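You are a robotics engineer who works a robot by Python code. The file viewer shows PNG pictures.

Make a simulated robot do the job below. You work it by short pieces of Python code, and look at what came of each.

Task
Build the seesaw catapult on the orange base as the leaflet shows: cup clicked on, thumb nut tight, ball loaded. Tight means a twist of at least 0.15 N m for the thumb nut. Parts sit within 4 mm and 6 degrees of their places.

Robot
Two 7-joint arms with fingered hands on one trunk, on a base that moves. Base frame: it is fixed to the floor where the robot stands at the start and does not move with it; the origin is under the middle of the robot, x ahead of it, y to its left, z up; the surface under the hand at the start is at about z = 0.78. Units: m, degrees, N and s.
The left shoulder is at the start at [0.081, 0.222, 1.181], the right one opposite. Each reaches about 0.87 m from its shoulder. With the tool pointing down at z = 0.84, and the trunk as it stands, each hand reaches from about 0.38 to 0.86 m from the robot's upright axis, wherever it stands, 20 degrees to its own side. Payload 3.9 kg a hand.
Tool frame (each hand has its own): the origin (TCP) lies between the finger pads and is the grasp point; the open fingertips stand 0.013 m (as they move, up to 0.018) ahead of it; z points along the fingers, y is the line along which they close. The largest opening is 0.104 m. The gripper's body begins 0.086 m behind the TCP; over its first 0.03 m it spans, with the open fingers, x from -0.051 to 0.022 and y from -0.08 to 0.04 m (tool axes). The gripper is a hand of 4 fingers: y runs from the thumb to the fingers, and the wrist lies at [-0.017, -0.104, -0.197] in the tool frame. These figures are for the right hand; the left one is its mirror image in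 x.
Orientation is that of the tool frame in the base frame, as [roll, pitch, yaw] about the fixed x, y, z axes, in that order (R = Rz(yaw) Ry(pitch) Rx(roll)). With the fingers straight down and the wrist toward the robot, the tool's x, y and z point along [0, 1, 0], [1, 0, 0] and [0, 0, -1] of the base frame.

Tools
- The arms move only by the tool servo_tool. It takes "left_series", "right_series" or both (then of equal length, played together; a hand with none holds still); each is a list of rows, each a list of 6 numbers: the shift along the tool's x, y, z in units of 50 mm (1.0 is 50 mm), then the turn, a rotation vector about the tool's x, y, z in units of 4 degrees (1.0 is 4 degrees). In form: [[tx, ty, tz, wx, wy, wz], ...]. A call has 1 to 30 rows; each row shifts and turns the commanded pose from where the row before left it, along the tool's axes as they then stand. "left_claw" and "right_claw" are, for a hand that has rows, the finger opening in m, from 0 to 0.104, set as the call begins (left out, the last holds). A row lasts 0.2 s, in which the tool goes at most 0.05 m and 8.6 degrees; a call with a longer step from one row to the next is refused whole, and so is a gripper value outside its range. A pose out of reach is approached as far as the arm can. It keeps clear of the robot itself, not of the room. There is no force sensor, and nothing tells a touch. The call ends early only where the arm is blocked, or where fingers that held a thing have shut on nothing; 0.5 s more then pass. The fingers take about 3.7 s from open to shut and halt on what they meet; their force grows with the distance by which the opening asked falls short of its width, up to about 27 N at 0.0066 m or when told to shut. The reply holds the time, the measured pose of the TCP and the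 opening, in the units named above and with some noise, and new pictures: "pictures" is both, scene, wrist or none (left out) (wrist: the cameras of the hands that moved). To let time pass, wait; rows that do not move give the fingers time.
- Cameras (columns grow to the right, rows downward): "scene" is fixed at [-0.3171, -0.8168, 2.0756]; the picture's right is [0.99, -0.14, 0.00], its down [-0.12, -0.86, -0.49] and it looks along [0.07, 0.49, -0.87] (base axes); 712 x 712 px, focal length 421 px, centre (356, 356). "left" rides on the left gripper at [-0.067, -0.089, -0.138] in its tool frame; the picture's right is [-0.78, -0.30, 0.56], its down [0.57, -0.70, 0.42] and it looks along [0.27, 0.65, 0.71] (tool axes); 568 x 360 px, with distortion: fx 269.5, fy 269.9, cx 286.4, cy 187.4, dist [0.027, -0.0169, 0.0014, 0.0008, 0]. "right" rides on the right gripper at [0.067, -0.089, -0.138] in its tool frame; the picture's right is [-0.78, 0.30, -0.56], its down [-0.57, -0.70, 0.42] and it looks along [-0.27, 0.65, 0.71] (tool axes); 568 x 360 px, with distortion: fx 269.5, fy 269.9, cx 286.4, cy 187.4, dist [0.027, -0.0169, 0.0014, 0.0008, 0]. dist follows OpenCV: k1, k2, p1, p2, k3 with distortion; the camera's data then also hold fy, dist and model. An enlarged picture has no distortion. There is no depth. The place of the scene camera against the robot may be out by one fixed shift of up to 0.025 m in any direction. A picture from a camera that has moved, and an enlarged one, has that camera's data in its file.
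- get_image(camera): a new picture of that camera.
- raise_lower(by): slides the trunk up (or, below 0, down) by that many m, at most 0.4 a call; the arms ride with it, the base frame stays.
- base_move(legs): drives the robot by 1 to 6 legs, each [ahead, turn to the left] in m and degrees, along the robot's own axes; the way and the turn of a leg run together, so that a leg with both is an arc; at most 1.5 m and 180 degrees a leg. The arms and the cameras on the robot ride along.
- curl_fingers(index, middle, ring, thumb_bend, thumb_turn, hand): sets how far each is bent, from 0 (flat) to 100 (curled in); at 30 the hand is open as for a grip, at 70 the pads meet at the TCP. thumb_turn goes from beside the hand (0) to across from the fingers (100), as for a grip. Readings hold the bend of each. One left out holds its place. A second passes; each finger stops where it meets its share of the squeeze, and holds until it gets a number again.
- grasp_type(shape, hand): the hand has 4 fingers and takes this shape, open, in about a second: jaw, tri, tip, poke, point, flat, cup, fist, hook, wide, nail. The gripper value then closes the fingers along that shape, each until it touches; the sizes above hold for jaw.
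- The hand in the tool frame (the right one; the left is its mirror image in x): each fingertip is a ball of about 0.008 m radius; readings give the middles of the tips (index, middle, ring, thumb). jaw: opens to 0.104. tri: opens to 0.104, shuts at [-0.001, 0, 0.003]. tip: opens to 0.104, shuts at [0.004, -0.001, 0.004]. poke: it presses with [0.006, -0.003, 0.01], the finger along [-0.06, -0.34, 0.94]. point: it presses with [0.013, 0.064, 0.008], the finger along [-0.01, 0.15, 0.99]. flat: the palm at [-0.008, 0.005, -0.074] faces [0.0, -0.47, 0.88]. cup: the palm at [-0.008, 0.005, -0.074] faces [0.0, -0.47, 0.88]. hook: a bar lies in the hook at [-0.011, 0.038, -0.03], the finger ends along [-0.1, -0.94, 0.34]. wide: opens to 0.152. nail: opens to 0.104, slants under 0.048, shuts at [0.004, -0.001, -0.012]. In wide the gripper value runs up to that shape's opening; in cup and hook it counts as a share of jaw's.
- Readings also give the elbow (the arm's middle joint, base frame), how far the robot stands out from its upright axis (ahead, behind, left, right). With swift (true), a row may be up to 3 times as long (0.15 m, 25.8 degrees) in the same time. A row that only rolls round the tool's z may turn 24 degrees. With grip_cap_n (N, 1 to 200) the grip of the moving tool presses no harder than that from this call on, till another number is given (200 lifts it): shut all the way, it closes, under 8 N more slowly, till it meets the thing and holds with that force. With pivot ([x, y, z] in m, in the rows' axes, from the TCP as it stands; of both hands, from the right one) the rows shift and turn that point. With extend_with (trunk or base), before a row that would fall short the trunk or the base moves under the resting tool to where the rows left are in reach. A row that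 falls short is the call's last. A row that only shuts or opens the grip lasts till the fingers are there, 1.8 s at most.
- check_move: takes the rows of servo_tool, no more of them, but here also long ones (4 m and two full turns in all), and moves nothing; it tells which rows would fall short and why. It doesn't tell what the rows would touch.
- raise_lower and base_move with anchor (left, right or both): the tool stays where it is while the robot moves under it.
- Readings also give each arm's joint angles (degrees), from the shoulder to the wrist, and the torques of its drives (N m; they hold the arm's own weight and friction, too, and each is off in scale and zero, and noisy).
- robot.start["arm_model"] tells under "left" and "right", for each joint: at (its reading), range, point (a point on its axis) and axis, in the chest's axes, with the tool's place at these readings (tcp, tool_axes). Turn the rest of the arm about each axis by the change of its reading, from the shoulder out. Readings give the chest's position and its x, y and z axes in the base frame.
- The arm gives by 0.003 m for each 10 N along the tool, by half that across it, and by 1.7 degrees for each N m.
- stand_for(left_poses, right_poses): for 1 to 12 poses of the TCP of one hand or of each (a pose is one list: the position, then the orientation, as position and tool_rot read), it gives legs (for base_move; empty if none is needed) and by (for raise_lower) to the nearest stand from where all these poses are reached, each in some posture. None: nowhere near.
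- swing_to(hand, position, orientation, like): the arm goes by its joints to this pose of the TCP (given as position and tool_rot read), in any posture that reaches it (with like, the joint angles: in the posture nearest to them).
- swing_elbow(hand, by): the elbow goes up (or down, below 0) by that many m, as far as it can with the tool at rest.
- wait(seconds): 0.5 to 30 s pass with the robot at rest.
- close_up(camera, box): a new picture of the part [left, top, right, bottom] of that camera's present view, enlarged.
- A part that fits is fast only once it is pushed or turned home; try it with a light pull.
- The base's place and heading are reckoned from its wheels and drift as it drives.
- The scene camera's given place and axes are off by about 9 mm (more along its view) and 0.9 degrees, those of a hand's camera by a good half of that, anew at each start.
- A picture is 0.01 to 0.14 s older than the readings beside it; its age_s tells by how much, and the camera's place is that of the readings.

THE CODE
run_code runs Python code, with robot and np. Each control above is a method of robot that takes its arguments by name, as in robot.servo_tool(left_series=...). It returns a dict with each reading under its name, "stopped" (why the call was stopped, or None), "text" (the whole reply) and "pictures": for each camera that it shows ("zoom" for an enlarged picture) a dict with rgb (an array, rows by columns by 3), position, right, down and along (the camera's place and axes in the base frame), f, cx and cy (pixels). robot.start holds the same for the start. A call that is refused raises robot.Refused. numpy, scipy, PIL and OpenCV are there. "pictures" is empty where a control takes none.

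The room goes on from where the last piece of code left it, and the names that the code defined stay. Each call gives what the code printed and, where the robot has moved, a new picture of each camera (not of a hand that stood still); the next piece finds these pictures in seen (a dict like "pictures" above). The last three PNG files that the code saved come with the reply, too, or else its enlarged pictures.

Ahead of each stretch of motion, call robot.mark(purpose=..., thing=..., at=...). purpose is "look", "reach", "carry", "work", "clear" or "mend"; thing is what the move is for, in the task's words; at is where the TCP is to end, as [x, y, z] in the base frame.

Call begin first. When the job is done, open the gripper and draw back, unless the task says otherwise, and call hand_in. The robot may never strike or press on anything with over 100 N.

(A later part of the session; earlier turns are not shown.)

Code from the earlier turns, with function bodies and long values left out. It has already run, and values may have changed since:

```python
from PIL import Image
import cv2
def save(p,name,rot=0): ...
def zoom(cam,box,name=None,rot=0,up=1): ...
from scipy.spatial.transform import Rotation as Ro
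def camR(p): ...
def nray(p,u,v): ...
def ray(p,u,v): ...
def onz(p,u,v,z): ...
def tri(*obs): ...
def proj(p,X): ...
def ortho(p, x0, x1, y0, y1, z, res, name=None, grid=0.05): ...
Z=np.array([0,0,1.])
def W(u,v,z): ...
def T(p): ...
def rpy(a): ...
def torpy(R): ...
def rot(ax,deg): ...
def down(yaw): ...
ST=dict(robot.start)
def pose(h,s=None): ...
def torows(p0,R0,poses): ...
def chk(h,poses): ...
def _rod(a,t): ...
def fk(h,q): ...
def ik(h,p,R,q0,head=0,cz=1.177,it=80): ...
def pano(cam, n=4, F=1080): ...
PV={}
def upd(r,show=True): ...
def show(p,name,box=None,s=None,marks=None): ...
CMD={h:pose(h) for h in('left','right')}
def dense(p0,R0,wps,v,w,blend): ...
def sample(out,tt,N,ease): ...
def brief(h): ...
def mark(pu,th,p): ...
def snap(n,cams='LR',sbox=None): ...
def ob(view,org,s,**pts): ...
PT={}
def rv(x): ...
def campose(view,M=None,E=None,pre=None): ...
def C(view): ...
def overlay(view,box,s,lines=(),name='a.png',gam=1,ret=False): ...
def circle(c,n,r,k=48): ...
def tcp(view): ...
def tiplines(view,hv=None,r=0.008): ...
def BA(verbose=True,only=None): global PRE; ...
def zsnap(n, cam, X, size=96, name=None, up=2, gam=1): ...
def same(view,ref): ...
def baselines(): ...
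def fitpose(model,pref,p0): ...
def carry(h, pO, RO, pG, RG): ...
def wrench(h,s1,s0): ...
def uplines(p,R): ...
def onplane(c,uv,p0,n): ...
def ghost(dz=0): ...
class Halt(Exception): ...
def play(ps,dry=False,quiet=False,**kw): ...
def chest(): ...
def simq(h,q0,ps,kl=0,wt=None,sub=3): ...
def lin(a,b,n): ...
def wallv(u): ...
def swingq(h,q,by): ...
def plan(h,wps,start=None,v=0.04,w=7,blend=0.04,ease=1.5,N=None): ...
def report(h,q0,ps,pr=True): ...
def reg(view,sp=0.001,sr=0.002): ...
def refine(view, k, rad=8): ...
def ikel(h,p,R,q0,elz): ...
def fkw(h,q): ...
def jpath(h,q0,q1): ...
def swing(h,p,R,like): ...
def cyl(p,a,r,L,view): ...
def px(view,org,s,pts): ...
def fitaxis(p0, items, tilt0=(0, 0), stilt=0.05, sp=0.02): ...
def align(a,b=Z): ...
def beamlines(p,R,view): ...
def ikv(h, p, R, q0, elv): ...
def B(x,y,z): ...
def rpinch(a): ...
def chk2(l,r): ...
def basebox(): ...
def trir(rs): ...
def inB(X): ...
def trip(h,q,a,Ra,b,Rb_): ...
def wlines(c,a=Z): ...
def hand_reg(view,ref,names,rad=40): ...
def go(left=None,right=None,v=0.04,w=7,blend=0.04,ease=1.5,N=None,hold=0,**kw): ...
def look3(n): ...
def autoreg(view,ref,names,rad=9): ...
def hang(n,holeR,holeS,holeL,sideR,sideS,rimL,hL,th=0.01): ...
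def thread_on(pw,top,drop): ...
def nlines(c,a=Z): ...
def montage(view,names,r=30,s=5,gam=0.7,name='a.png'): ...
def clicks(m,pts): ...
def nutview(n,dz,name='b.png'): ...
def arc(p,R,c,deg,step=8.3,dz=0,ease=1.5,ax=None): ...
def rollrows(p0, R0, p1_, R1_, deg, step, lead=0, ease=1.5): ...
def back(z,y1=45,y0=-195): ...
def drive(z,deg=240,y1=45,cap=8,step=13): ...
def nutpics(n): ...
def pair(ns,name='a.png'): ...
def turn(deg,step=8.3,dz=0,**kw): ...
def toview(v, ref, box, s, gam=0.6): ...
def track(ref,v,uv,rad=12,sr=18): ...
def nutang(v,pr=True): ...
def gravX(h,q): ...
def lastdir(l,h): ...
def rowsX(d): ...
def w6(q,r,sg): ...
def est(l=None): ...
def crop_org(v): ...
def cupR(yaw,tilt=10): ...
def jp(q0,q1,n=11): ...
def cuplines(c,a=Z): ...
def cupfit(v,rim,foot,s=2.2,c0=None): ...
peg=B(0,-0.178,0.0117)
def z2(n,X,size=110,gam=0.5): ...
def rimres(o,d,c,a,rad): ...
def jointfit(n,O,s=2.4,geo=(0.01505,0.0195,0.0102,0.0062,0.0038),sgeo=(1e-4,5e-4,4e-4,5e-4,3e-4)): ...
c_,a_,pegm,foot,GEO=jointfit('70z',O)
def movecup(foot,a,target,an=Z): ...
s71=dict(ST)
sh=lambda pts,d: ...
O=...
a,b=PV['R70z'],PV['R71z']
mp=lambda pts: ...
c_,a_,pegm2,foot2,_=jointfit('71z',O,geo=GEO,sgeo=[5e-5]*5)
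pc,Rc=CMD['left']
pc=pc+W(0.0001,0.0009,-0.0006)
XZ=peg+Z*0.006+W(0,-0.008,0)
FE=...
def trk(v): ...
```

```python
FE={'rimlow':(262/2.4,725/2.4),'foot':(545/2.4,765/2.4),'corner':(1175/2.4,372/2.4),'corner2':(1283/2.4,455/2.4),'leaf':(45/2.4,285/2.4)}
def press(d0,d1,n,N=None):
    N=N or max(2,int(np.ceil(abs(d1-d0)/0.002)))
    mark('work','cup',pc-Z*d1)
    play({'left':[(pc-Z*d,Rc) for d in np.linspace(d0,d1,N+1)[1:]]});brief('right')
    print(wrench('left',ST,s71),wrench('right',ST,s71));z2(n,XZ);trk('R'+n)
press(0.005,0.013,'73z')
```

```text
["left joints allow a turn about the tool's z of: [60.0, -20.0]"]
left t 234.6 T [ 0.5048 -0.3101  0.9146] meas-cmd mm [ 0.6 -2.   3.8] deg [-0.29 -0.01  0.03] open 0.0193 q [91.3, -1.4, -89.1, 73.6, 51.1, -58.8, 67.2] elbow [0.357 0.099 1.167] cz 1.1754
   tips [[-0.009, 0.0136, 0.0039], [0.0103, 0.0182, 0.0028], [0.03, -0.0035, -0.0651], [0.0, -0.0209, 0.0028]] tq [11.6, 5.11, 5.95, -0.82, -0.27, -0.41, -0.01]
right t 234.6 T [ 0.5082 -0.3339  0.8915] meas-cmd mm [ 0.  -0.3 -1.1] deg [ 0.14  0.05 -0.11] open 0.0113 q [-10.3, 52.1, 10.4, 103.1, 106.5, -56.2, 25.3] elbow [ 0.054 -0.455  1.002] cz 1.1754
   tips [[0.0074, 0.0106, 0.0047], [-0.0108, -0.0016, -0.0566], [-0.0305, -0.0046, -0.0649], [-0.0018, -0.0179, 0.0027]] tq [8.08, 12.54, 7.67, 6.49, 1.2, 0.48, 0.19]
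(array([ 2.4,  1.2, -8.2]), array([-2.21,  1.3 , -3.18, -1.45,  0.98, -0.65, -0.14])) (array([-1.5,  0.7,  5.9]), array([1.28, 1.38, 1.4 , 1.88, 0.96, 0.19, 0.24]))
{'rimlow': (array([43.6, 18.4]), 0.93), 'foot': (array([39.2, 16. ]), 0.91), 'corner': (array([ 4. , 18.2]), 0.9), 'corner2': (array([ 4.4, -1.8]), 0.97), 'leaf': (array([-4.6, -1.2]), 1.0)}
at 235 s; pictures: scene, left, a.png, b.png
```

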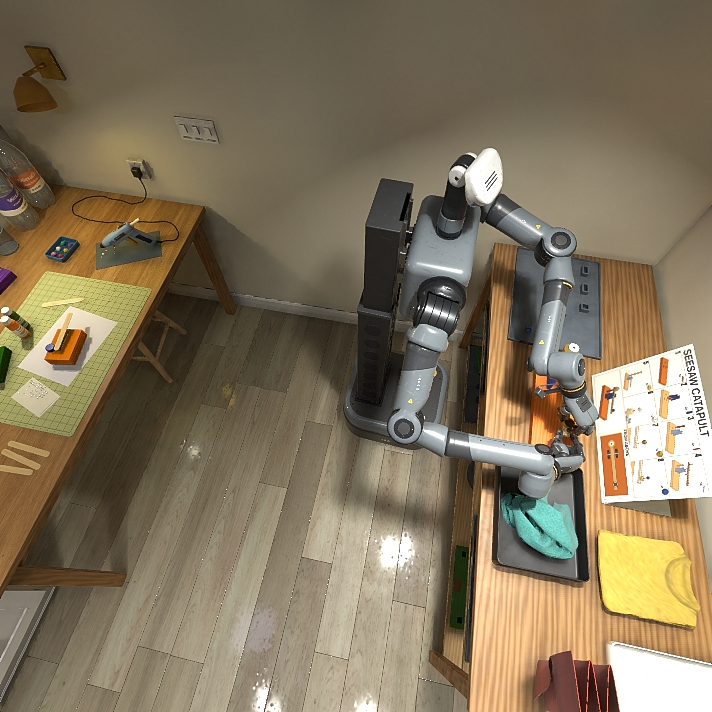

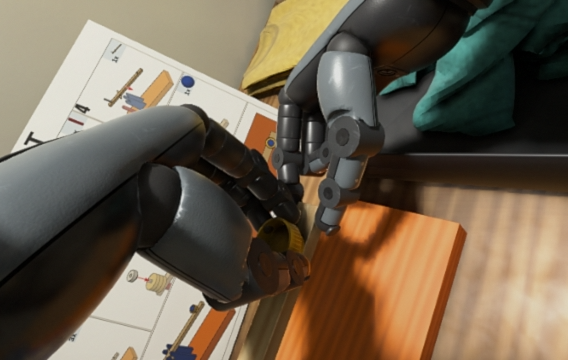

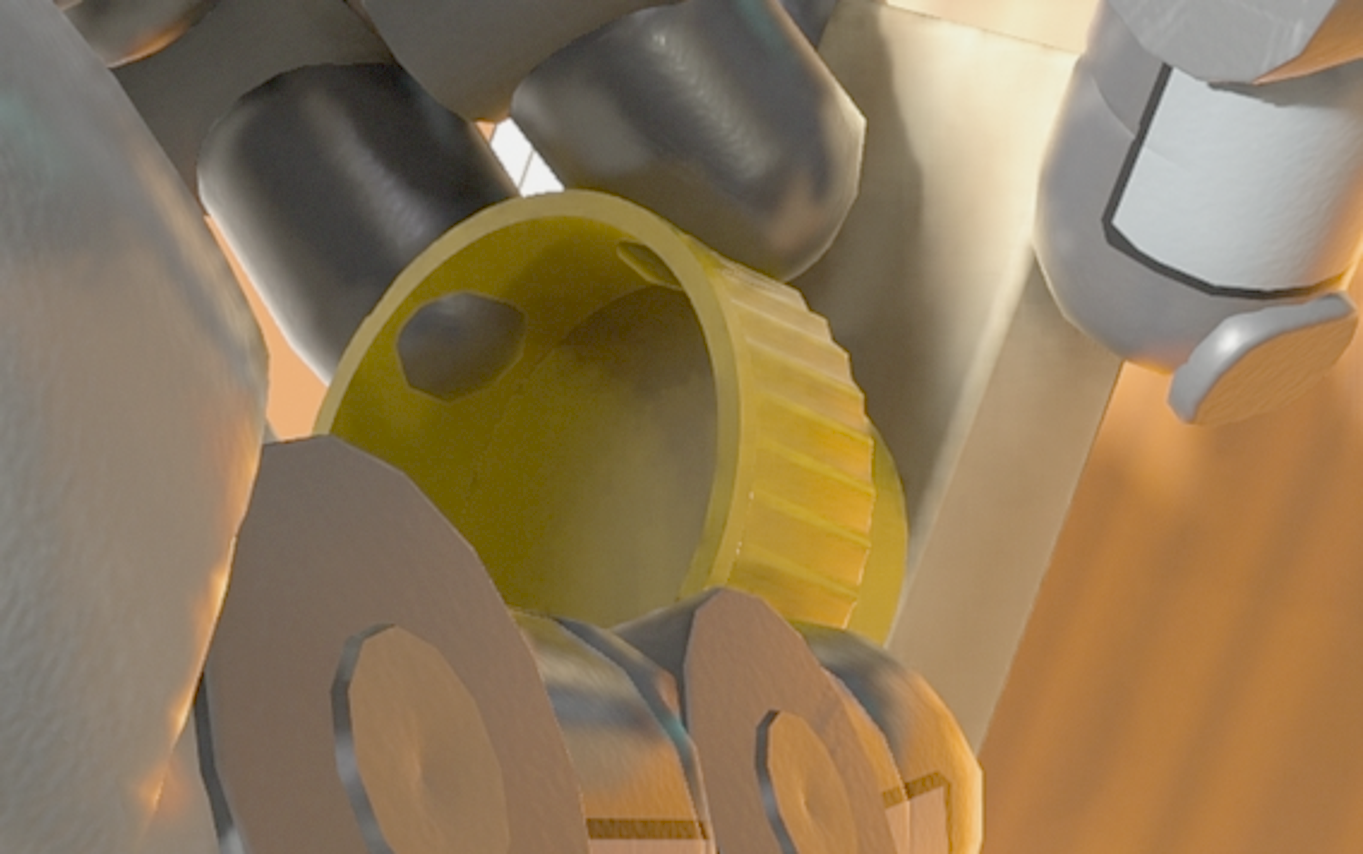

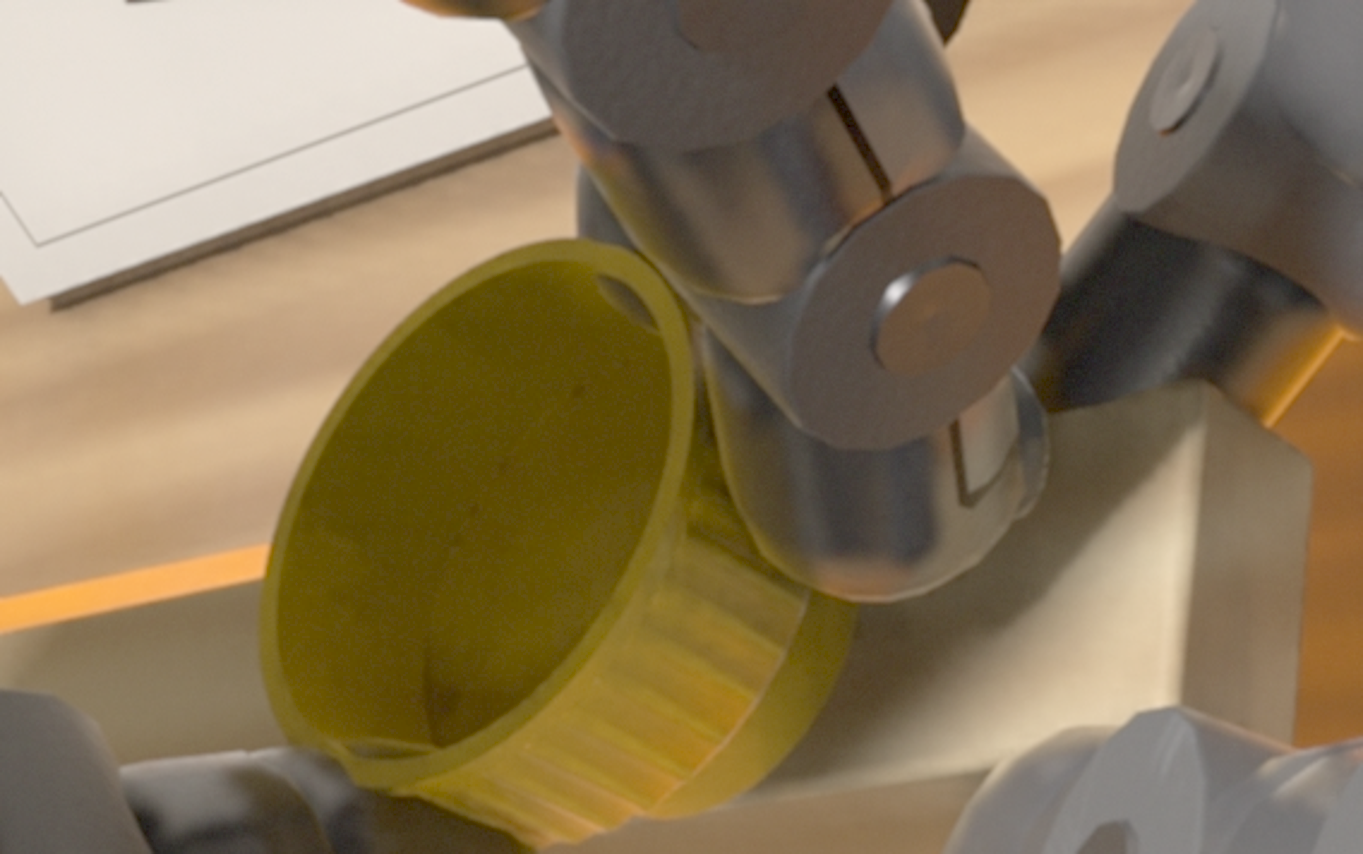

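```python
O={('L','rim'):[(570,190),(470,218),(385,295),(315,428),(670,225),(732,315),(742,420),(720,550)],
   ('L','foot'):[(907,530),(892,460),(900,600),(886,642)],
   ('L','far'):[(836,5),(821,45)],('L','nearb'):[(1120,368),(983,765)],
   ('R','rim'):[(565,237),(465,272),(380,347),(303,460),(259,630),(283,732),(372,789),(510,728),(618,605),(692,420),(680,300)],
   ('R','foot'):[(856,612),(836,680),(790,752),(730,802),(675,818)],
   ('R','far'):[(1055,412),(20,630),(255,582)],('R','corner'):[(1203,379)]}
c_,a_,pg73,foot73,_=jointfit('73z',O,geo=GEO,sgeo=[5e-5]*5)
O={('L','rim'):sh([(395,70),(300,93),(232,155),(142,305),(490,103),(556,195),(567,300),(545,425)],(123,110.5)),
   ('L','foot'):sh([(730,400),(714,335),(722,480),(708,523)],(127,112)),
   ('L','far'):[(791,5),(772,58)],('L','nearb'):[(1082,355),(925,805)],
   ('R','rim'):[(510,222),(415,260),(335,330),(258,448),(214,620),(238,718),(330,771),(465,708),(570,585),(645,390)],
   ('R','foot'):[(822,572),(808,638),(765,716),(695,778),(620,804)],
   ('R','far'):[(1010,405),(20,627)],('R','corner'):[(1175,367)]}
_=jointfit('72z',O,geo=GEO,sgeo=[5e-5]*5)
```

```text
rim [ 0.5061 -0.3053  0.9186] tilt [ 0.26 -0.17] peg [ 0.5049 -0.3061  0.9066] dl [ 0.51 -0.58  0.4 ] geo [15.04 19.53 10.28  6.51  3.94] foot-peg mm [ 1.1   0.87 -7.56]
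[-0.11  0.03  0.04  0.05  0.04  0.29  0.04  0.03 -0.06 -0.11 -0.02  0.01  0.   -0.02  0.18 -0.14 -0.    0.01 -0.07 -0.01 -0.03 -0.03  0.19 -0.23
 -0.31  0.01  0.22 -0.09  0.    0.05  0.1   0.01  0.12 -0.17 -0.14 -0.01 -0.15 -0.08  0.02 -0.07  0.04  0.1  -0.03 -0.04 -0.    0.   -0.   -0.01
  0.01]
rim [ 0.5057 -0.3048  0.9221] tilt [0.41 0.31] peg [ 0.5049 -0.3053  0.9086] dl [-0.24 -0.6   0.33] geo [14.98 19.55 10.29  6.51  3.94] foot-peg mm [ 0.63  0.46 -6.07]
[-0.08  0.12 -0.16  0.07  0.03  0.3   0.05 -0.08 -0.05 -0.13 -0.03  0.04  0.02 -0.03  0.13 -0.16 -0.1  -0.03  0.03 -0.   -0.   -0.01  0.14 -0.16
 -0.25  0.03  0.11  0.13  0.05 -0.14  0.02  0.07 -0.67 -0.01 -0.15 -0.08 -0.05 -0.05  0.03 -0.01  0.01 -0.02 -0.    0.   -0.   -0.    0.02]
at 235 s; pictures: none, as the robot has not moved
```

```python
pc=pc+W(0,0.0008,0)
press(0.013,0.019,'74z')
FE2={'rimlow':(372/2.4,780/2.4),'foot':(650/2.4,812/2.4),'rimtop':(565/2.4,250/2.4),'corner':(1203/2.4,385/2.4),'corner2':(1305/2.4,465/2.4),'leaf':(48/2.4,290/2.4)}
def trk2(v): print(v,{k:track('R73z',v,uv,14,30) for k,uv in FE2.items()})
trk2('R72z');trk2('R74z')
```

```text
["left joints allow a turn about the tool's z of: [60.0, -20.0]"]
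left t 235.5 T [ 0.5041 -0.3093  0.9118] meas-cmd mm [-0.1 -2.   7. ] deg [-0.36 -0.09  0.02] open 0.0194 q [90.9, -1.4, -89.3, 73.6, 50.5, -58.6, 67.4] elbow [0.355 0.103 1.163] cz 1.1755
   tips [[-0.009, 0.0136, 0.0039], [0.0103, 0.0182, 0.0028], [0.03, -0.0035, -0.0651], [0.0, -0.0209, 0.0028]] tq [8.4, 4.18, 3.12, -0.45, 0.39, -0.69, -0.05]
right t 235.5 T [ 0.5076 -0.3337  0.8899] meas-cmd mm [-0.6 -0.1 -2.7] deg [ 0.09  0.15 -0.22] open 0.0108 q [-10.3, 52.0, 10.2, 103.1, 106.4, -56.0, 25.2] elbow [ 0.054 -0.455  1.002] cz 1.1755
   tips [[0.0084, 0.0109, 0.004], [-0.0108, -0.0016, -0.0566], [-0.0305, -0.0046, -0.0649], [-0.001, -0.0171, 0.0015]] tq [10.55, 12.04, 9.25, 7.23, 1.86, 0.73, 0.27]
(array([  3.3,   0.9, -15.1]), array([-5.41,  0.37, -6.01, -1.08,  1.64, -0.93, -0.18])) (array([-1.7,  0.9, 10.2]), array([3.75, 0.88, 2.98, 2.62, 1.62, 0.44, 0.32]))
{'rimlow': (array([51.2, 17.6]), 0.93), 'foot': (array([42.4, 15.8]), 0.89), 'corner': (array([ 7.2, 22. ]), 0.9), 'corner2': (array([ 0.8, -5.6]), 0.66), 'leaf': (array([-8.2, -4. ]), 1.0)}
R72z {'rimlow': (array([-15. ,  -3.2]), 0.93), 'foot': (array([-14. ,  -1.6]), 0.92), 'rimtop': (array([-17.8,  -1.6]), 0.98), 'corner': (array([-7.4, -0.4]), 0.84), 'corner2': (array([-4. ,  1.2]), 0.97), 'leaf': (array([4.4, 1.8]), 1.0)}
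R74z {'rimlow': (array([ 6.8, -0.8]), 0.91), 'foot': (array([ 3.8, -0.4]), 0.99), 'rimtop': (array([ 7.2, -0.6]), 1.0), 'corner': (array([1.2, 0.6]), 0.93), 'corner2': (array([-4.2, -4. ]), 0.67), 'leaf': (array([-3.6, -2.8]), 1.0)}
at 236 s; pictures: scene, a.png, b.png
```

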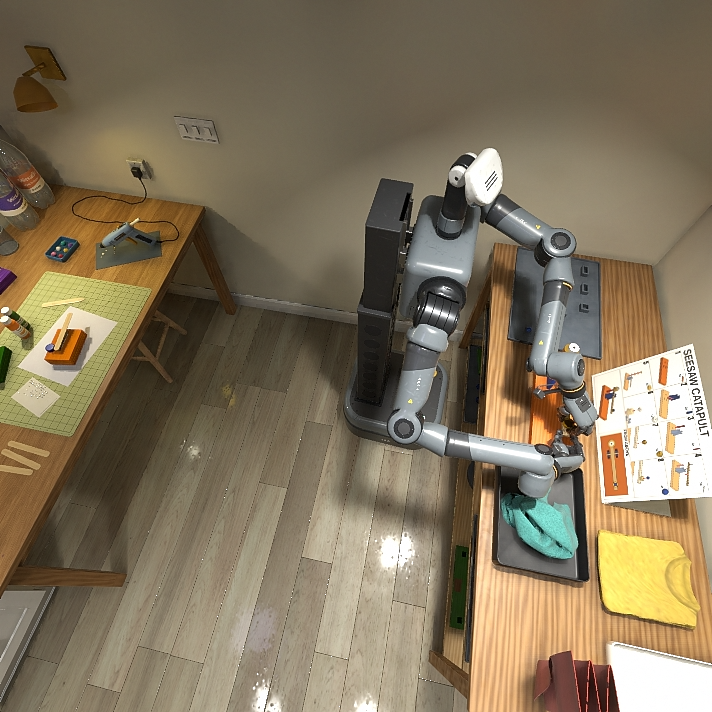

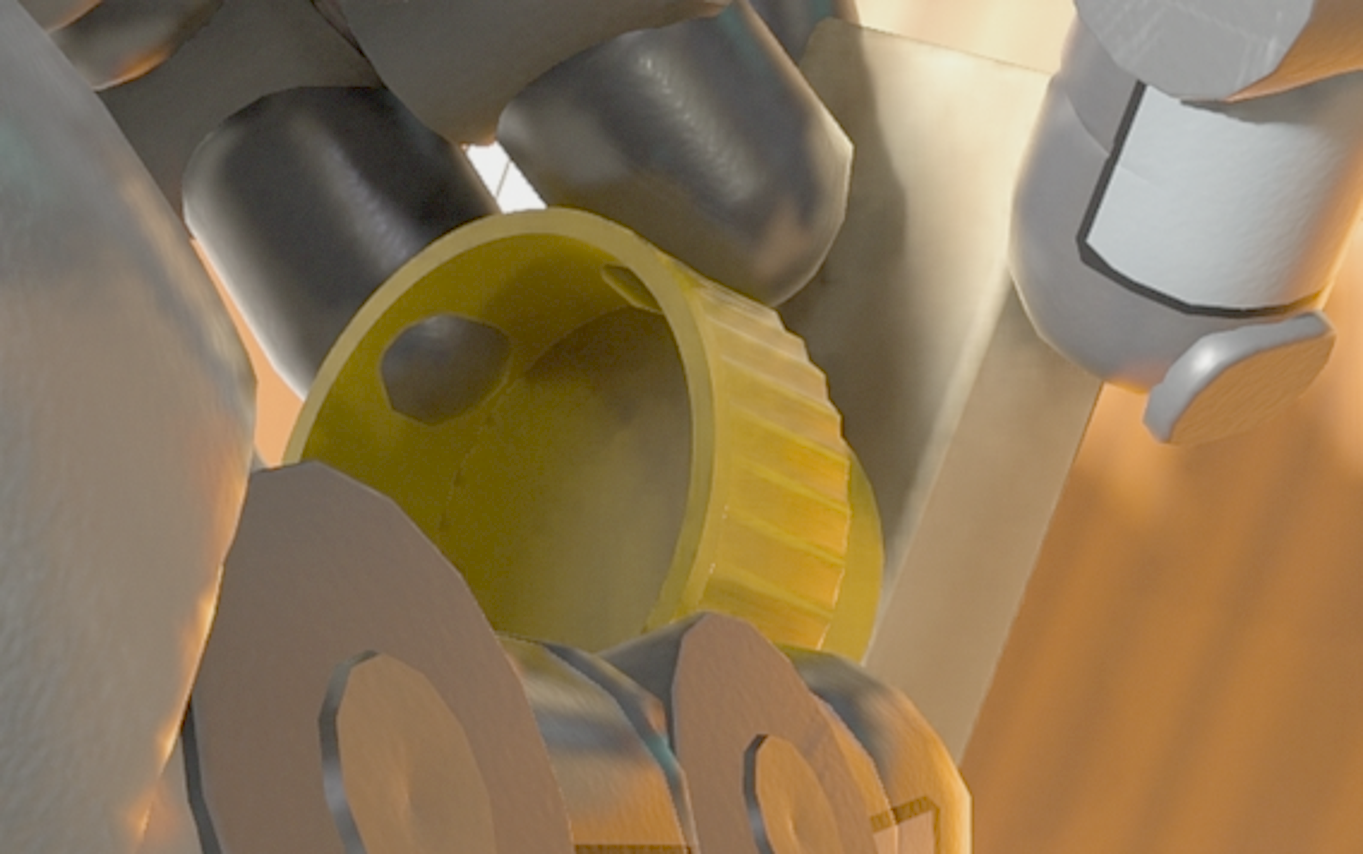

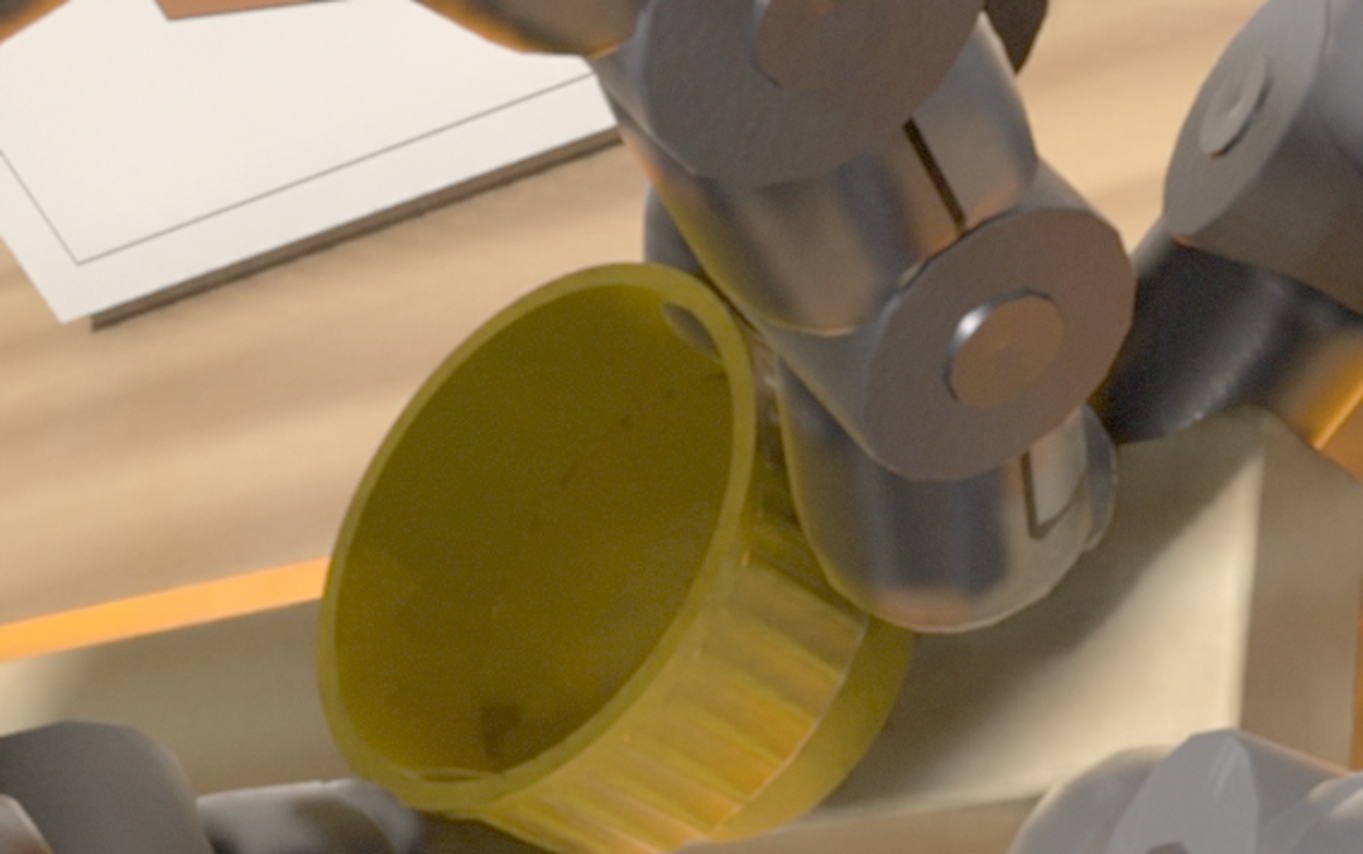

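```python
press(0.019,0.0045,'75z',6)
trk2('R75z')
ims=[toview(v,'R72z',[60,70,568,356],1.35,0.5) for v in('R72z','R73z','R74z','R75z')]
Image.fromarray(np.vstack([np.hstack(ims[:2]),np.hstack(ims[2:])])).save('c.png')
```

```text
["left joints allow a turn about the tool's z of: [60.0, -30.0]"]
left t 237.1 T [ 0.5048 -0.3068  0.9195] meas-cmd mm [0.6 0.5 0.2] deg [-0.09  0.08  0.05] open 0.0189 q [91.4, -0.9, -88.4, 74.3, 51.3, -59.5, 66.7] elbow [0.358 0.102 1.169] cz 1.1754
   tips [[-0.0081, 0.0137, 0.0038], [0.0103, 0.0182, 0.0028], [0.03, -0.0035, -0.0651], [0.0, -0.0209, 0.0028]] tq [15.13, 6.47, 8.99, -0.75, -1.27, -0.27, -0.08]
right t 237.1 T [ 0.5089 -0.3339  0.8931] meas-cmd mm [ 0.7 -0.4  0.5] deg [ 0.28 -0.1  -0.2 ] open 0.0108 q [-10.3, 52.1, 10.6, 103.3, 106.7, -56.2, 25.3] elbow [ 0.054 -0.455  1.002] cz 1.1754
   tips [[0.0076, 0.0112, 0.0046], [-0.0108, -0.0016, -0.0566], [-0.0305, -0.0046, -0.0649], [0.0006, -0.0187, 0.0031]] tq [5.85, 11.98, 5.87, 3.82, -0.36, 0.29, -0.03]
(array([1.1, 2.8, 1.2]), array([ 1.32,  2.66, -0.14, -1.38, -0.02, -0.51, -0.21])) (array([ 0.4, -1.6, -2.1]), array([-0.95,  0.82, -0.4 , -0.79, -0.6 ,  0.  ,  0.02]))
{'rimlow': (array([32.4, 13.6]), 0.98), 'foot': (array([27.2, 14.6]), 0.91), 'corner': (array([-2.4, -0.8]), 0.97), 'corner2': (array([-2.8,  0.2]), 0.94), 'leaf': (array([5.6, 3.6]), 1.0)}
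R75z {'rimlow': (array([-11.2,  -4.6]), 0.94), 'foot': (array([-12. ,  -1.8]), 0.97), 'rimtop': (array([-12.6,  -1. ]), 0.98), 'corner': (array([-12.4,  -1. ]), 0.87), 'corner2': (array([-7.8,  1.6]), 0.94), 'leaf': (array([10.2,  4.8]), 1.0)}
at 237 s; pictures: scene, right, left, a.png, b.png, c.png
```

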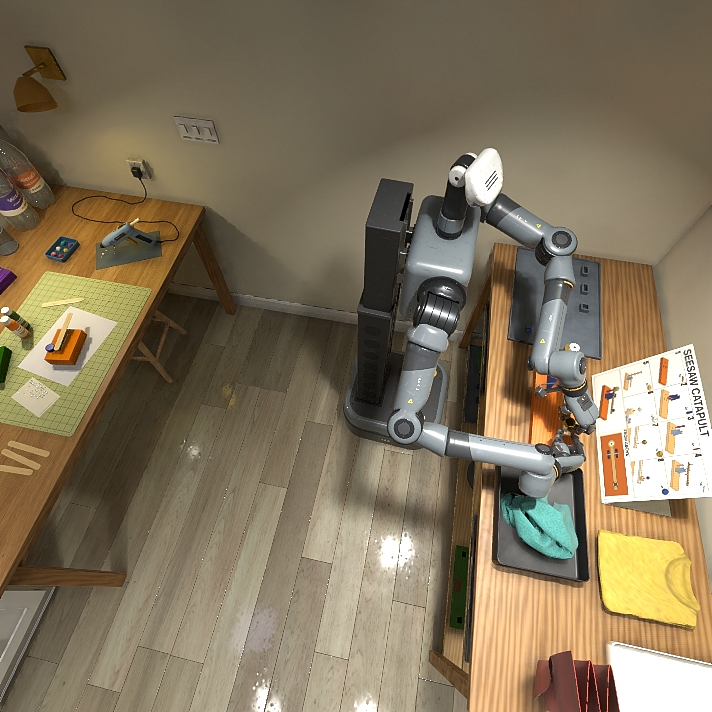

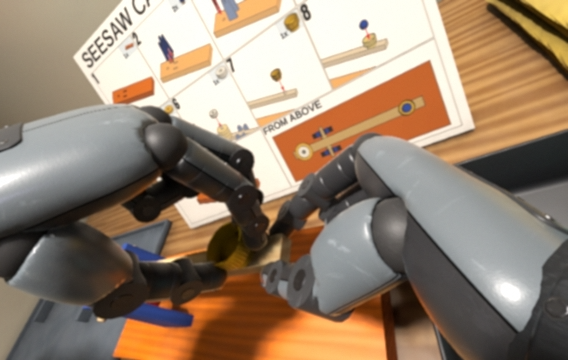

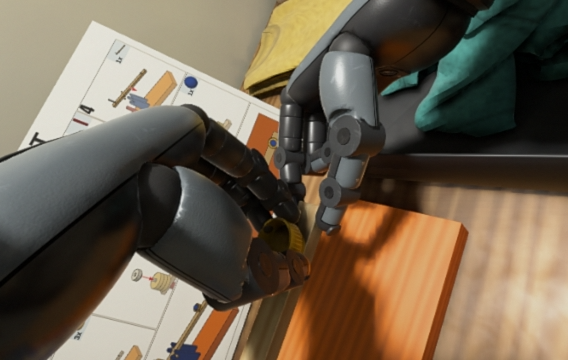

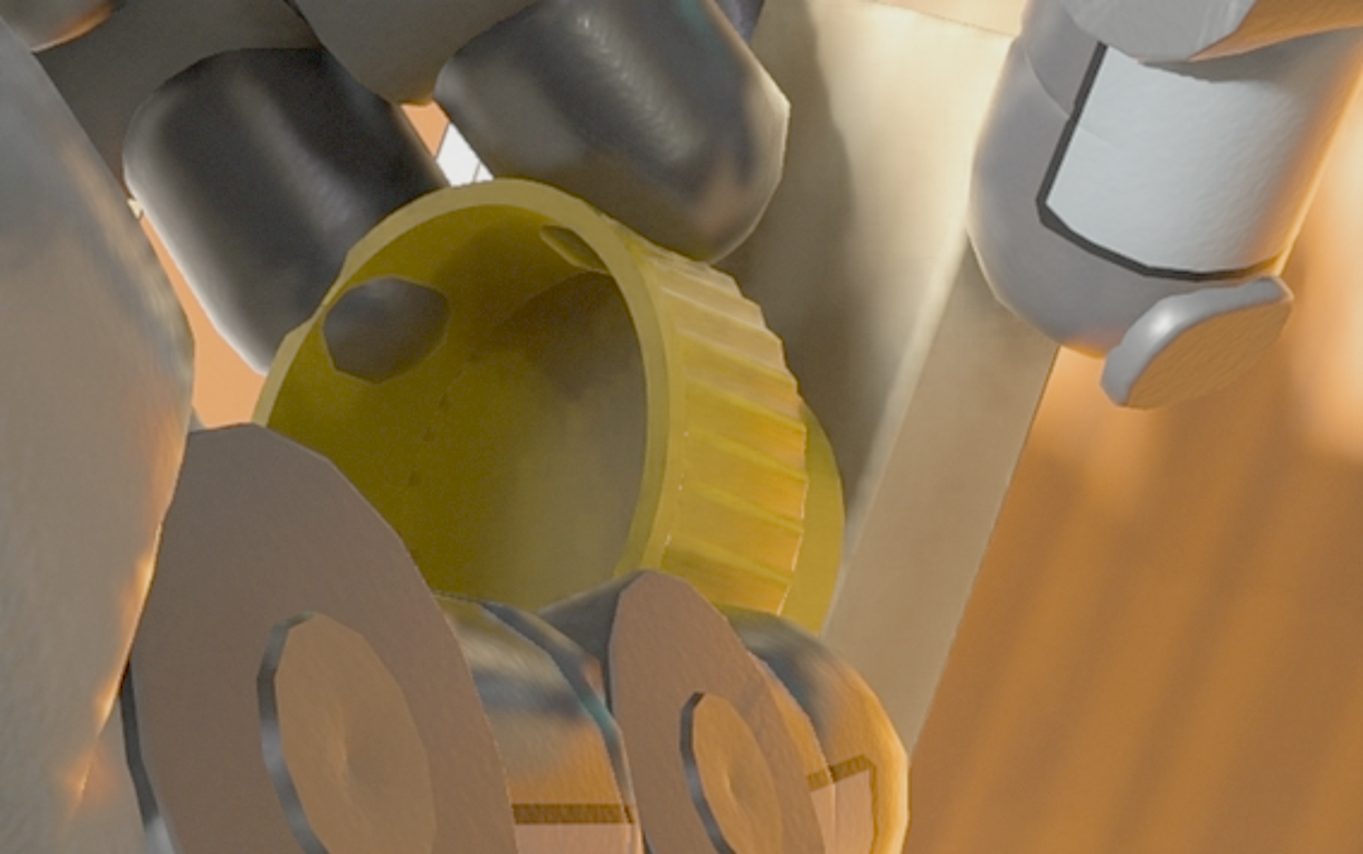

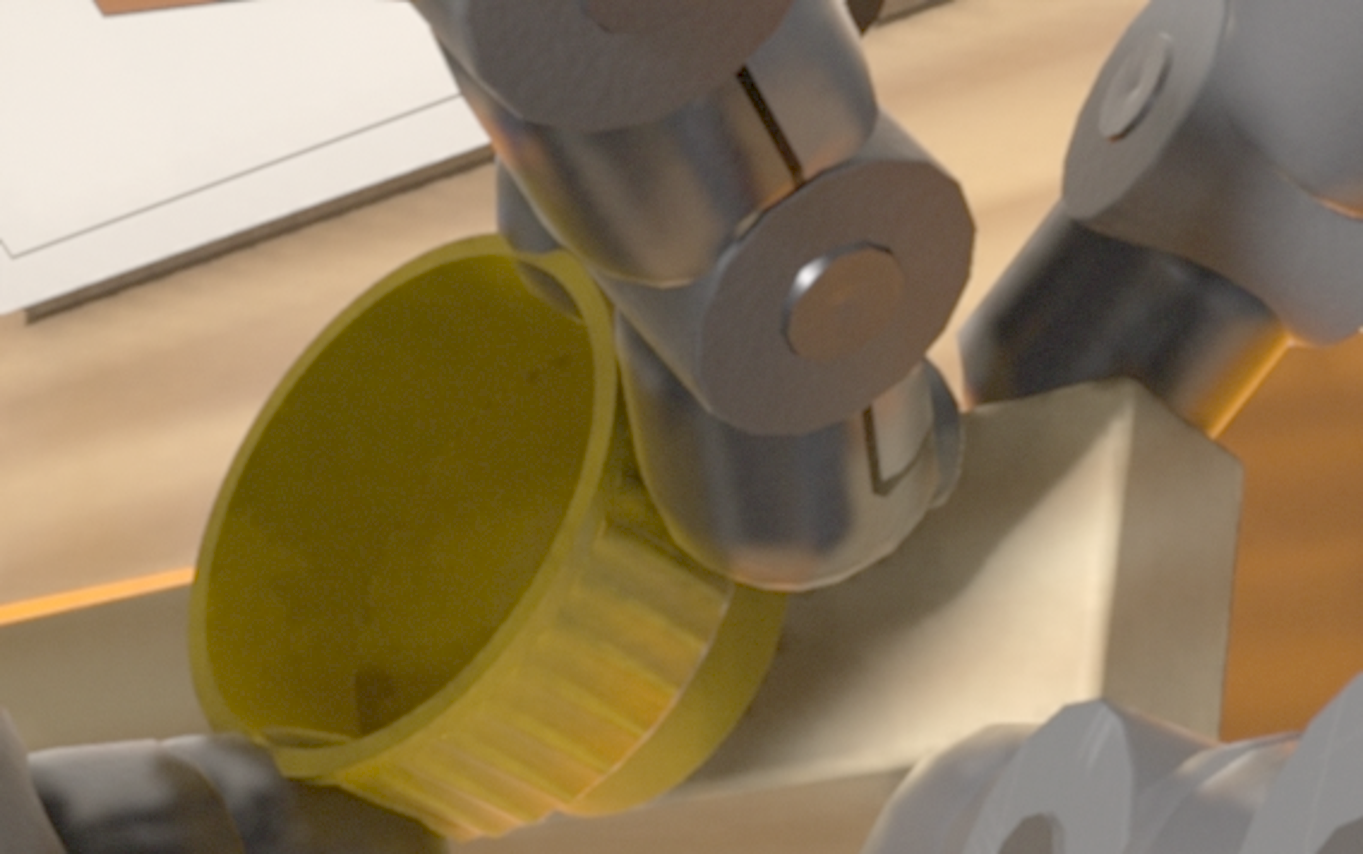

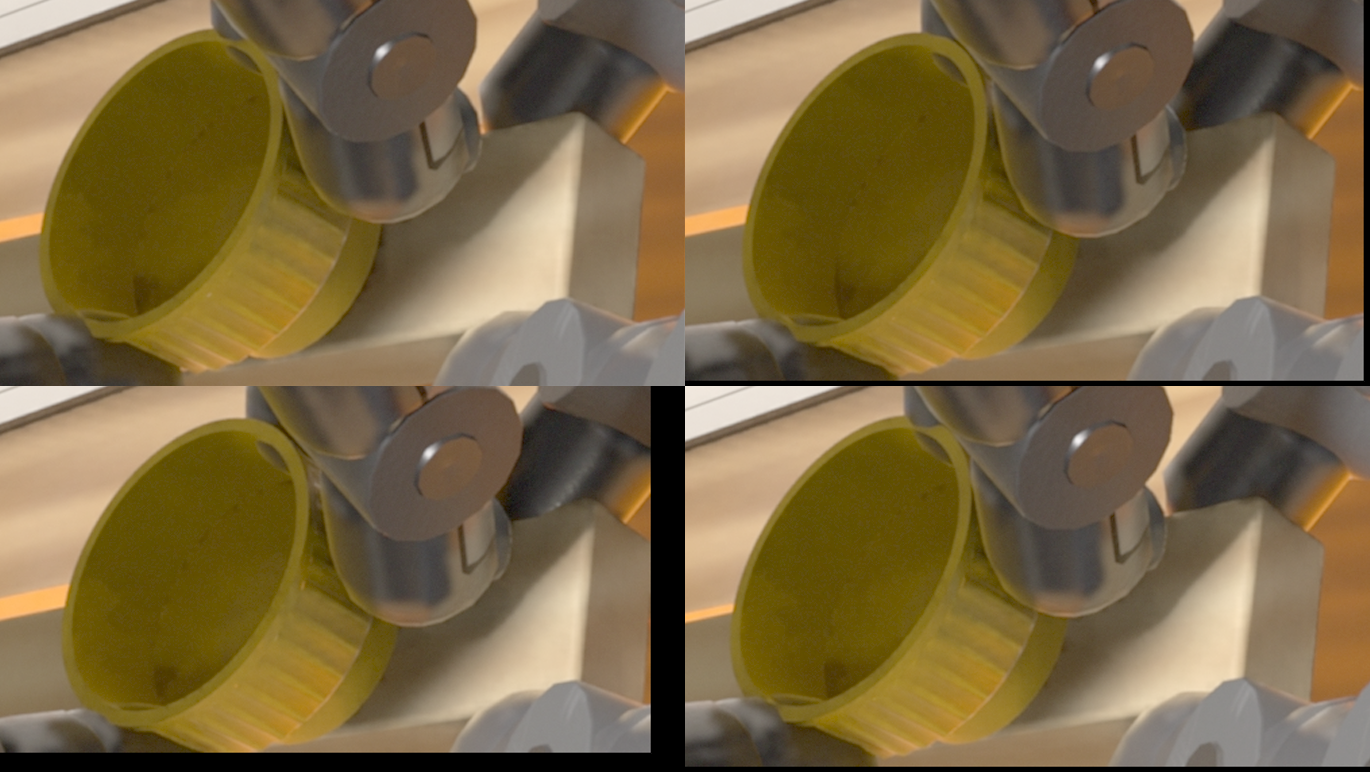

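```python
pc=pc-W(0,0.0008,0)
press(0.0045,0.002,'76z',2)
trk2('R75z');trk2('R76z')
ims=[toview(v,'R72z',[60,70,568,356],1.35,0.5) for v in('R72z','R73z','R75z','R76z')]
Image.fromarray(np.vstack([np.hstack(ims[:2]),np.hstack(ims[2:])])).save('c.png')
```

```text
["left joints allow a turn about the tool's z of: [60.0, -30.0]"]
left t 237.6 T [ 0.5042 -0.3083  0.9178] meas-cmd mm [ 0.1 -0.2 -4. ] deg [-0.01  0.01  0.15] open 0.0189 q [91.5, -0.9, -88.3, 74.2, 51.4, -59.6, 66.7] elbow [0.355 0.099 1.169] cz 1.1755
   tips [[-0.0081, 0.0137, 0.0038], [0.0103, 0.0182, 0.0028], [0.03, -0.0035, -0.0651], [0.0, -0.0209, 0.0028]] tq [16.01, 6.14, 10.57, -0.59, -1.59, 0.0, 0.03]
right t 237.6 T [ 0.5089 -0.3343  0.8932] meas-cmd mm [ 0.7 -0.8  0.6] deg [ 0.28 -0.1  -0.2 ] open 0.0108 q [-10.3, 52.2, 10.6, 103.2, 106.7, -56.3, 25.3] elbow [ 0.054 -0.455  1.002] cz 1.1755
   tips [[0.0076, 0.0112, 0.0046], [-0.0108, -0.0016, -0.0566], [-0.0305, -0.0046, -0.0649], [0.0006, -0.0187, 0.0031]] tq [4.81, 11.8, 5.85, 3.41, -0.48, 0.09, -0.16]
(array([0.4, 2.1, 4.2]), array([ 2.2 ,  2.33,  1.44, -1.22, -0.34, -0.24, -0.1 ])) (array([-1. , -2.4, -2.7]), array([-1.99,  0.64, -0.42, -1.2 , -0.72, -0.2 , -0.11]))
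{'rimlow': (array([30.4, 12.2]), 0.96), 'foot': (array([24.6, 13.8]), 0.91), 'corner': (array([-3.6, -0.8]), 0.95), 'corner2': (array([-3.4,  1. ]), 0.9), 'leaf': (array([5.2, 3.6]), 1.0)}
R75z {'rimlow': (array([-11.2,  -4.6]), 0.94), 'foot': (array([-12. ,  -1.8]), 0.97), 'rimtop': (array([-12.6,  -1. ]), 0.98), 'corner': (array([-12.4,  -1. ]), 0.87), 'corner2': (array([-7.8,  1.6]), 0.94), 'leaf': (array([10.2,  4.8]), 1.0)}
R76z {'rimlow': (array([-13.2,  -6.2]), 0.92), 'foot': (array([-14.4,  -2.4]), 0.95), 'rimtop': (array([-14.8,  -1.8]), 0.97), 'corner': (array([-14.4,  -1.4]), 0.86), 'corner2': (array([-9.4,  2. ]), 0.92), 'leaf': (array([9.4, 5. ]), 1.0)}
at 238 s; pictures: scene, a.png, b.png, c.png
```

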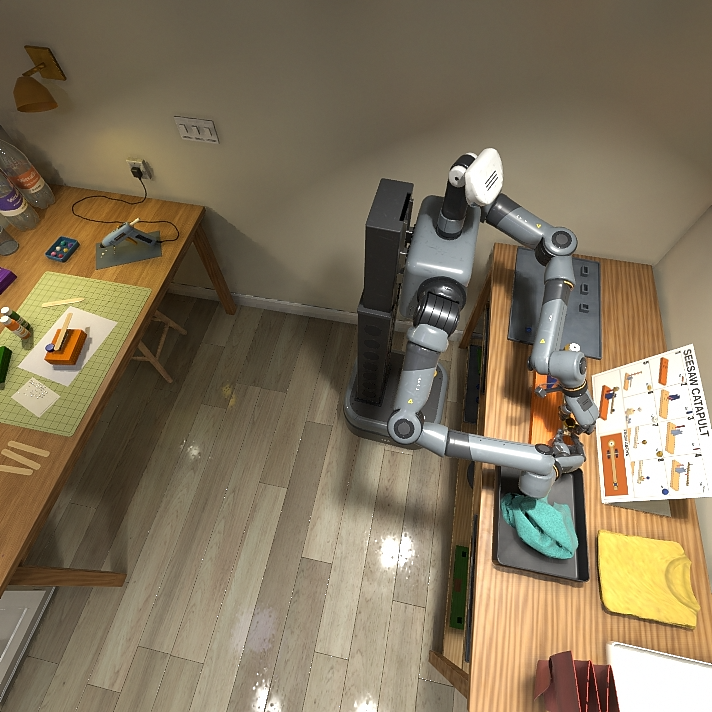

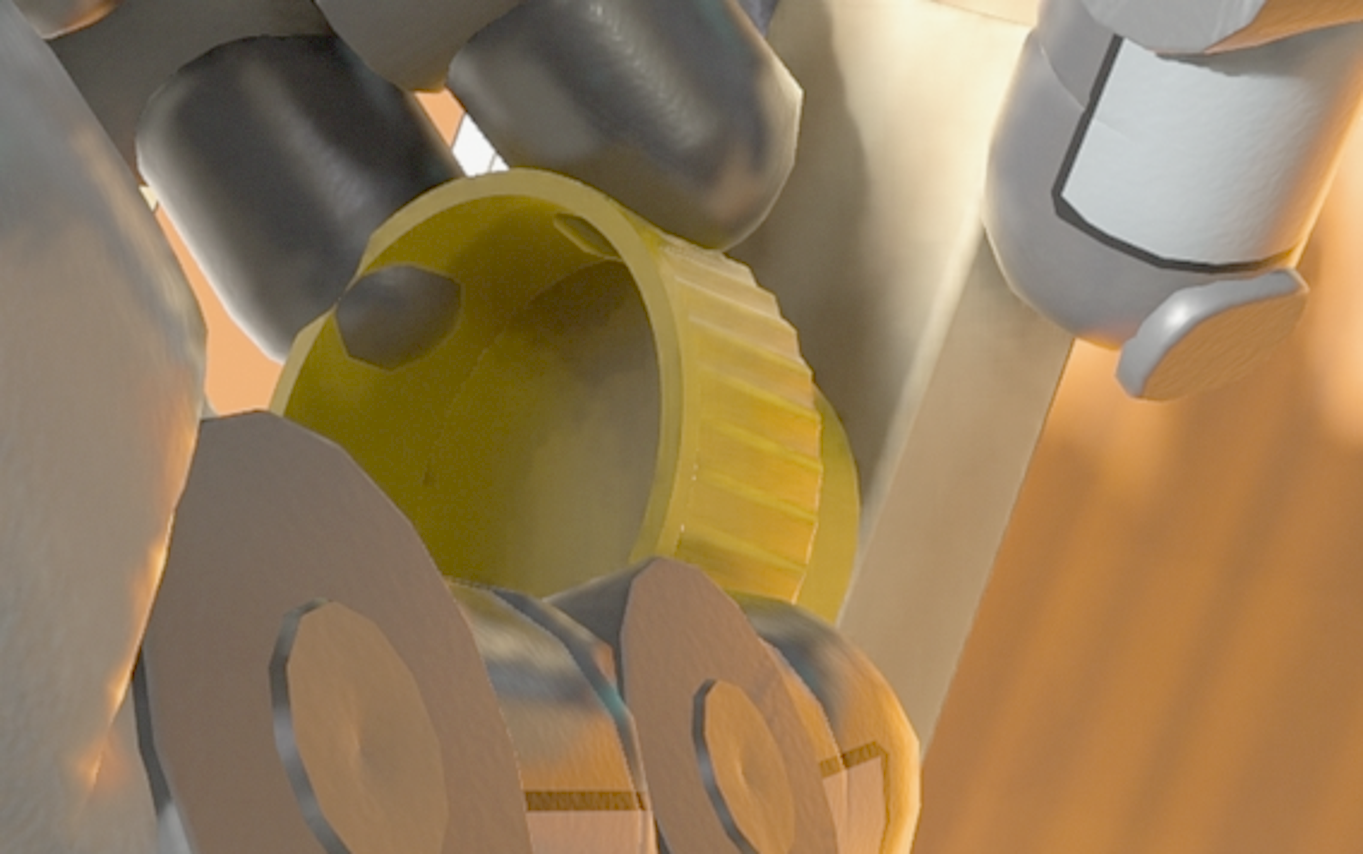

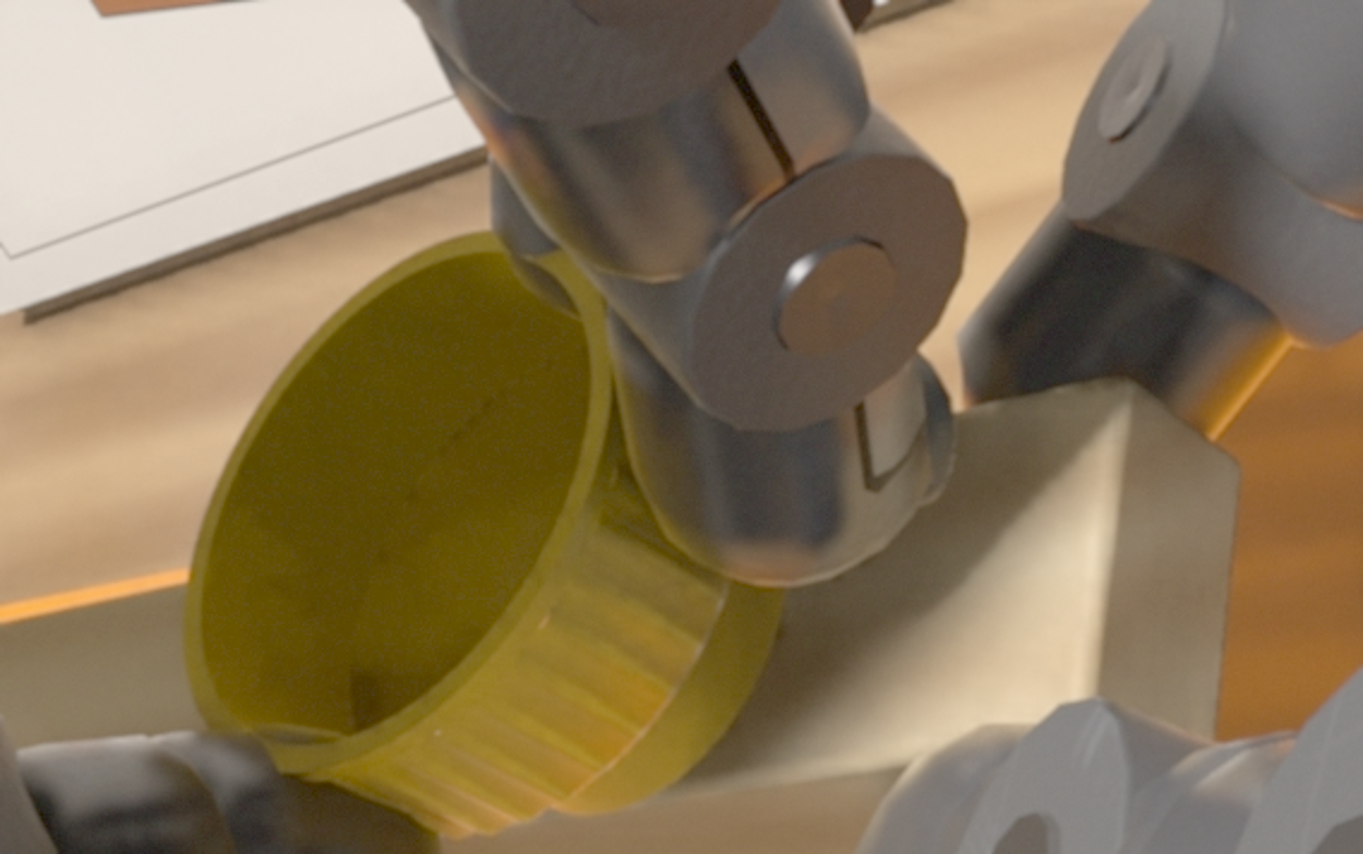

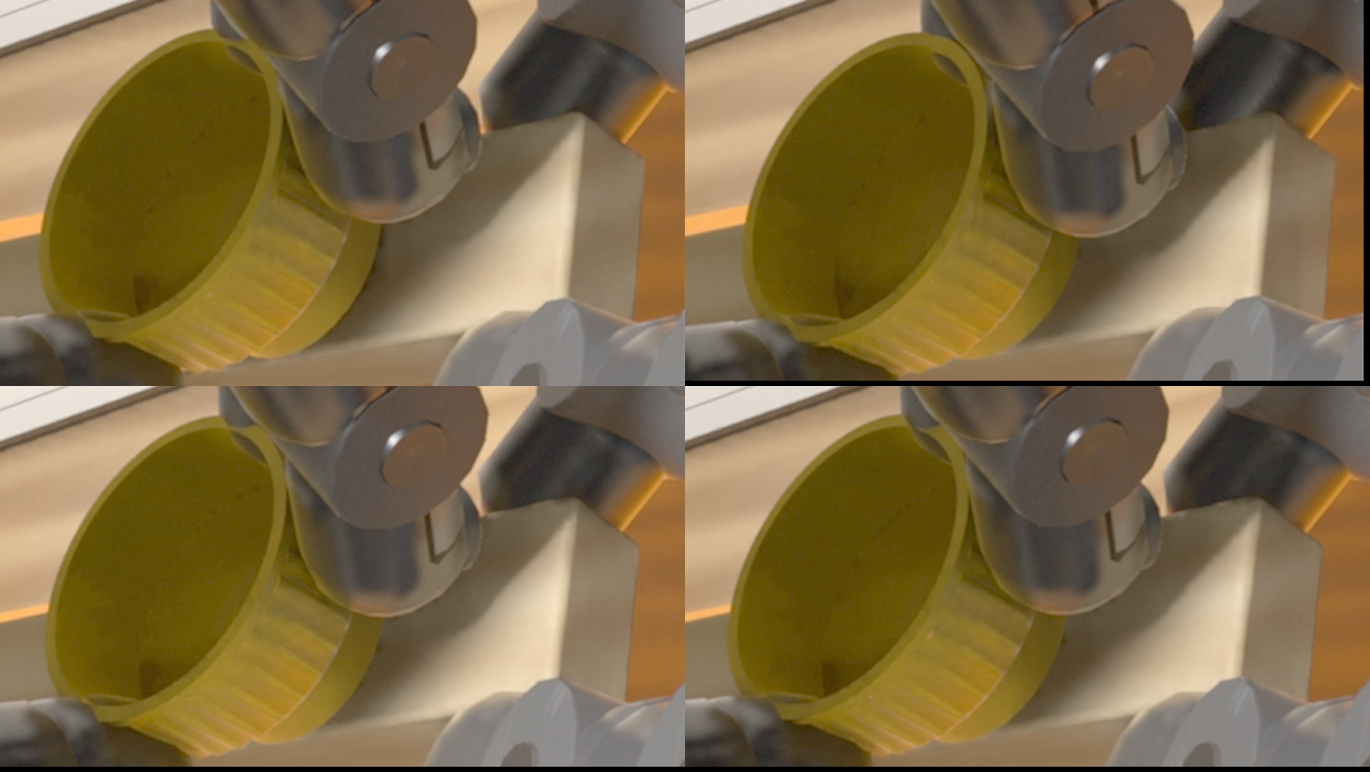

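```python
ball=PT['ball'];ims=[]
vs=['L65','L48','L52','L35p']
for v in vs:
    c=C(v);u,w=proj(c,ball)[0];k=c['f']/((ball-c['position'])@c['along'])/1000;r=int(32*k)
    ims.append(cv2.resize(overlay(v,[u-r,w-r,u+r,w+r],600/(2*r),[circle(ball,ball-c['position'],0.0095)],None,0.6,True),(600,600)))
Image.fromarray(np.vstack([np.hstack(ims[:2]),np.hstack(ims[2:])])).save('a.png')
p0,R0=CMD['left']
for yaw in(0,-20,-45,-90,-135):
    Rb=down(yaw)
    wp=[(p0+Z*0.035,R0,0.015),(W(0.47,-0.17,0.98),down(-40+(yaw+40)*0.35)),(W(0.44,0.02,0.975),down(-40+(yaw+40)*0.8)),(ball+Z*0.06,Rb),(ball+Z*0.006,Rb,0.012)]
    ps=plan('left',wp,v=0.042,w=7,blend=0.05);print(yaw,len(ps));report('left',ST['left_joint angles'],ps)
```

```text
0 20
left wall gap 0.064 elbow zmin 1.112 end [0.283 0.423 1.112] q [  58.   59. -102.  134.   10.  -76.  110.] margins [ 76.  22.  45.   0. 110.  32.  62.]
-20 20
left wall gap 0.037 elbow zmin 1.116 end [0.254 0.45  1.116] q [ 53.  66. -97. 134.   7. -59.  89.] margins [ 76.  22.  50.  -1. 110.  43.  83.]
-45 20
left wall gap 0.021 elbow zmin 1.126 end [0.234 0.465 1.126] q [ 50.  71. -91. 133.  17. -39.  59.] margins [ 76.  22.  56.   1. 110.  51. 104.]
-90 20
left wall gap 0.037 elbow zmin 1.157 end [0.266 0.449 1.157] q [ 61.  69. -88. 126.  87. -33. -29.] margins [ 76.  22.  59.  10.  72.  53. 106.]
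-135 23
left wall gap 0.081 elbow zmin 1.118 end [0.303 0.405 1.118] q [ 59.  55. -75. 109. 110. -67. -81.] margins [76. 22. 59. 27. 46. 46. 91.]
at 238 s; pictures: a.png
```

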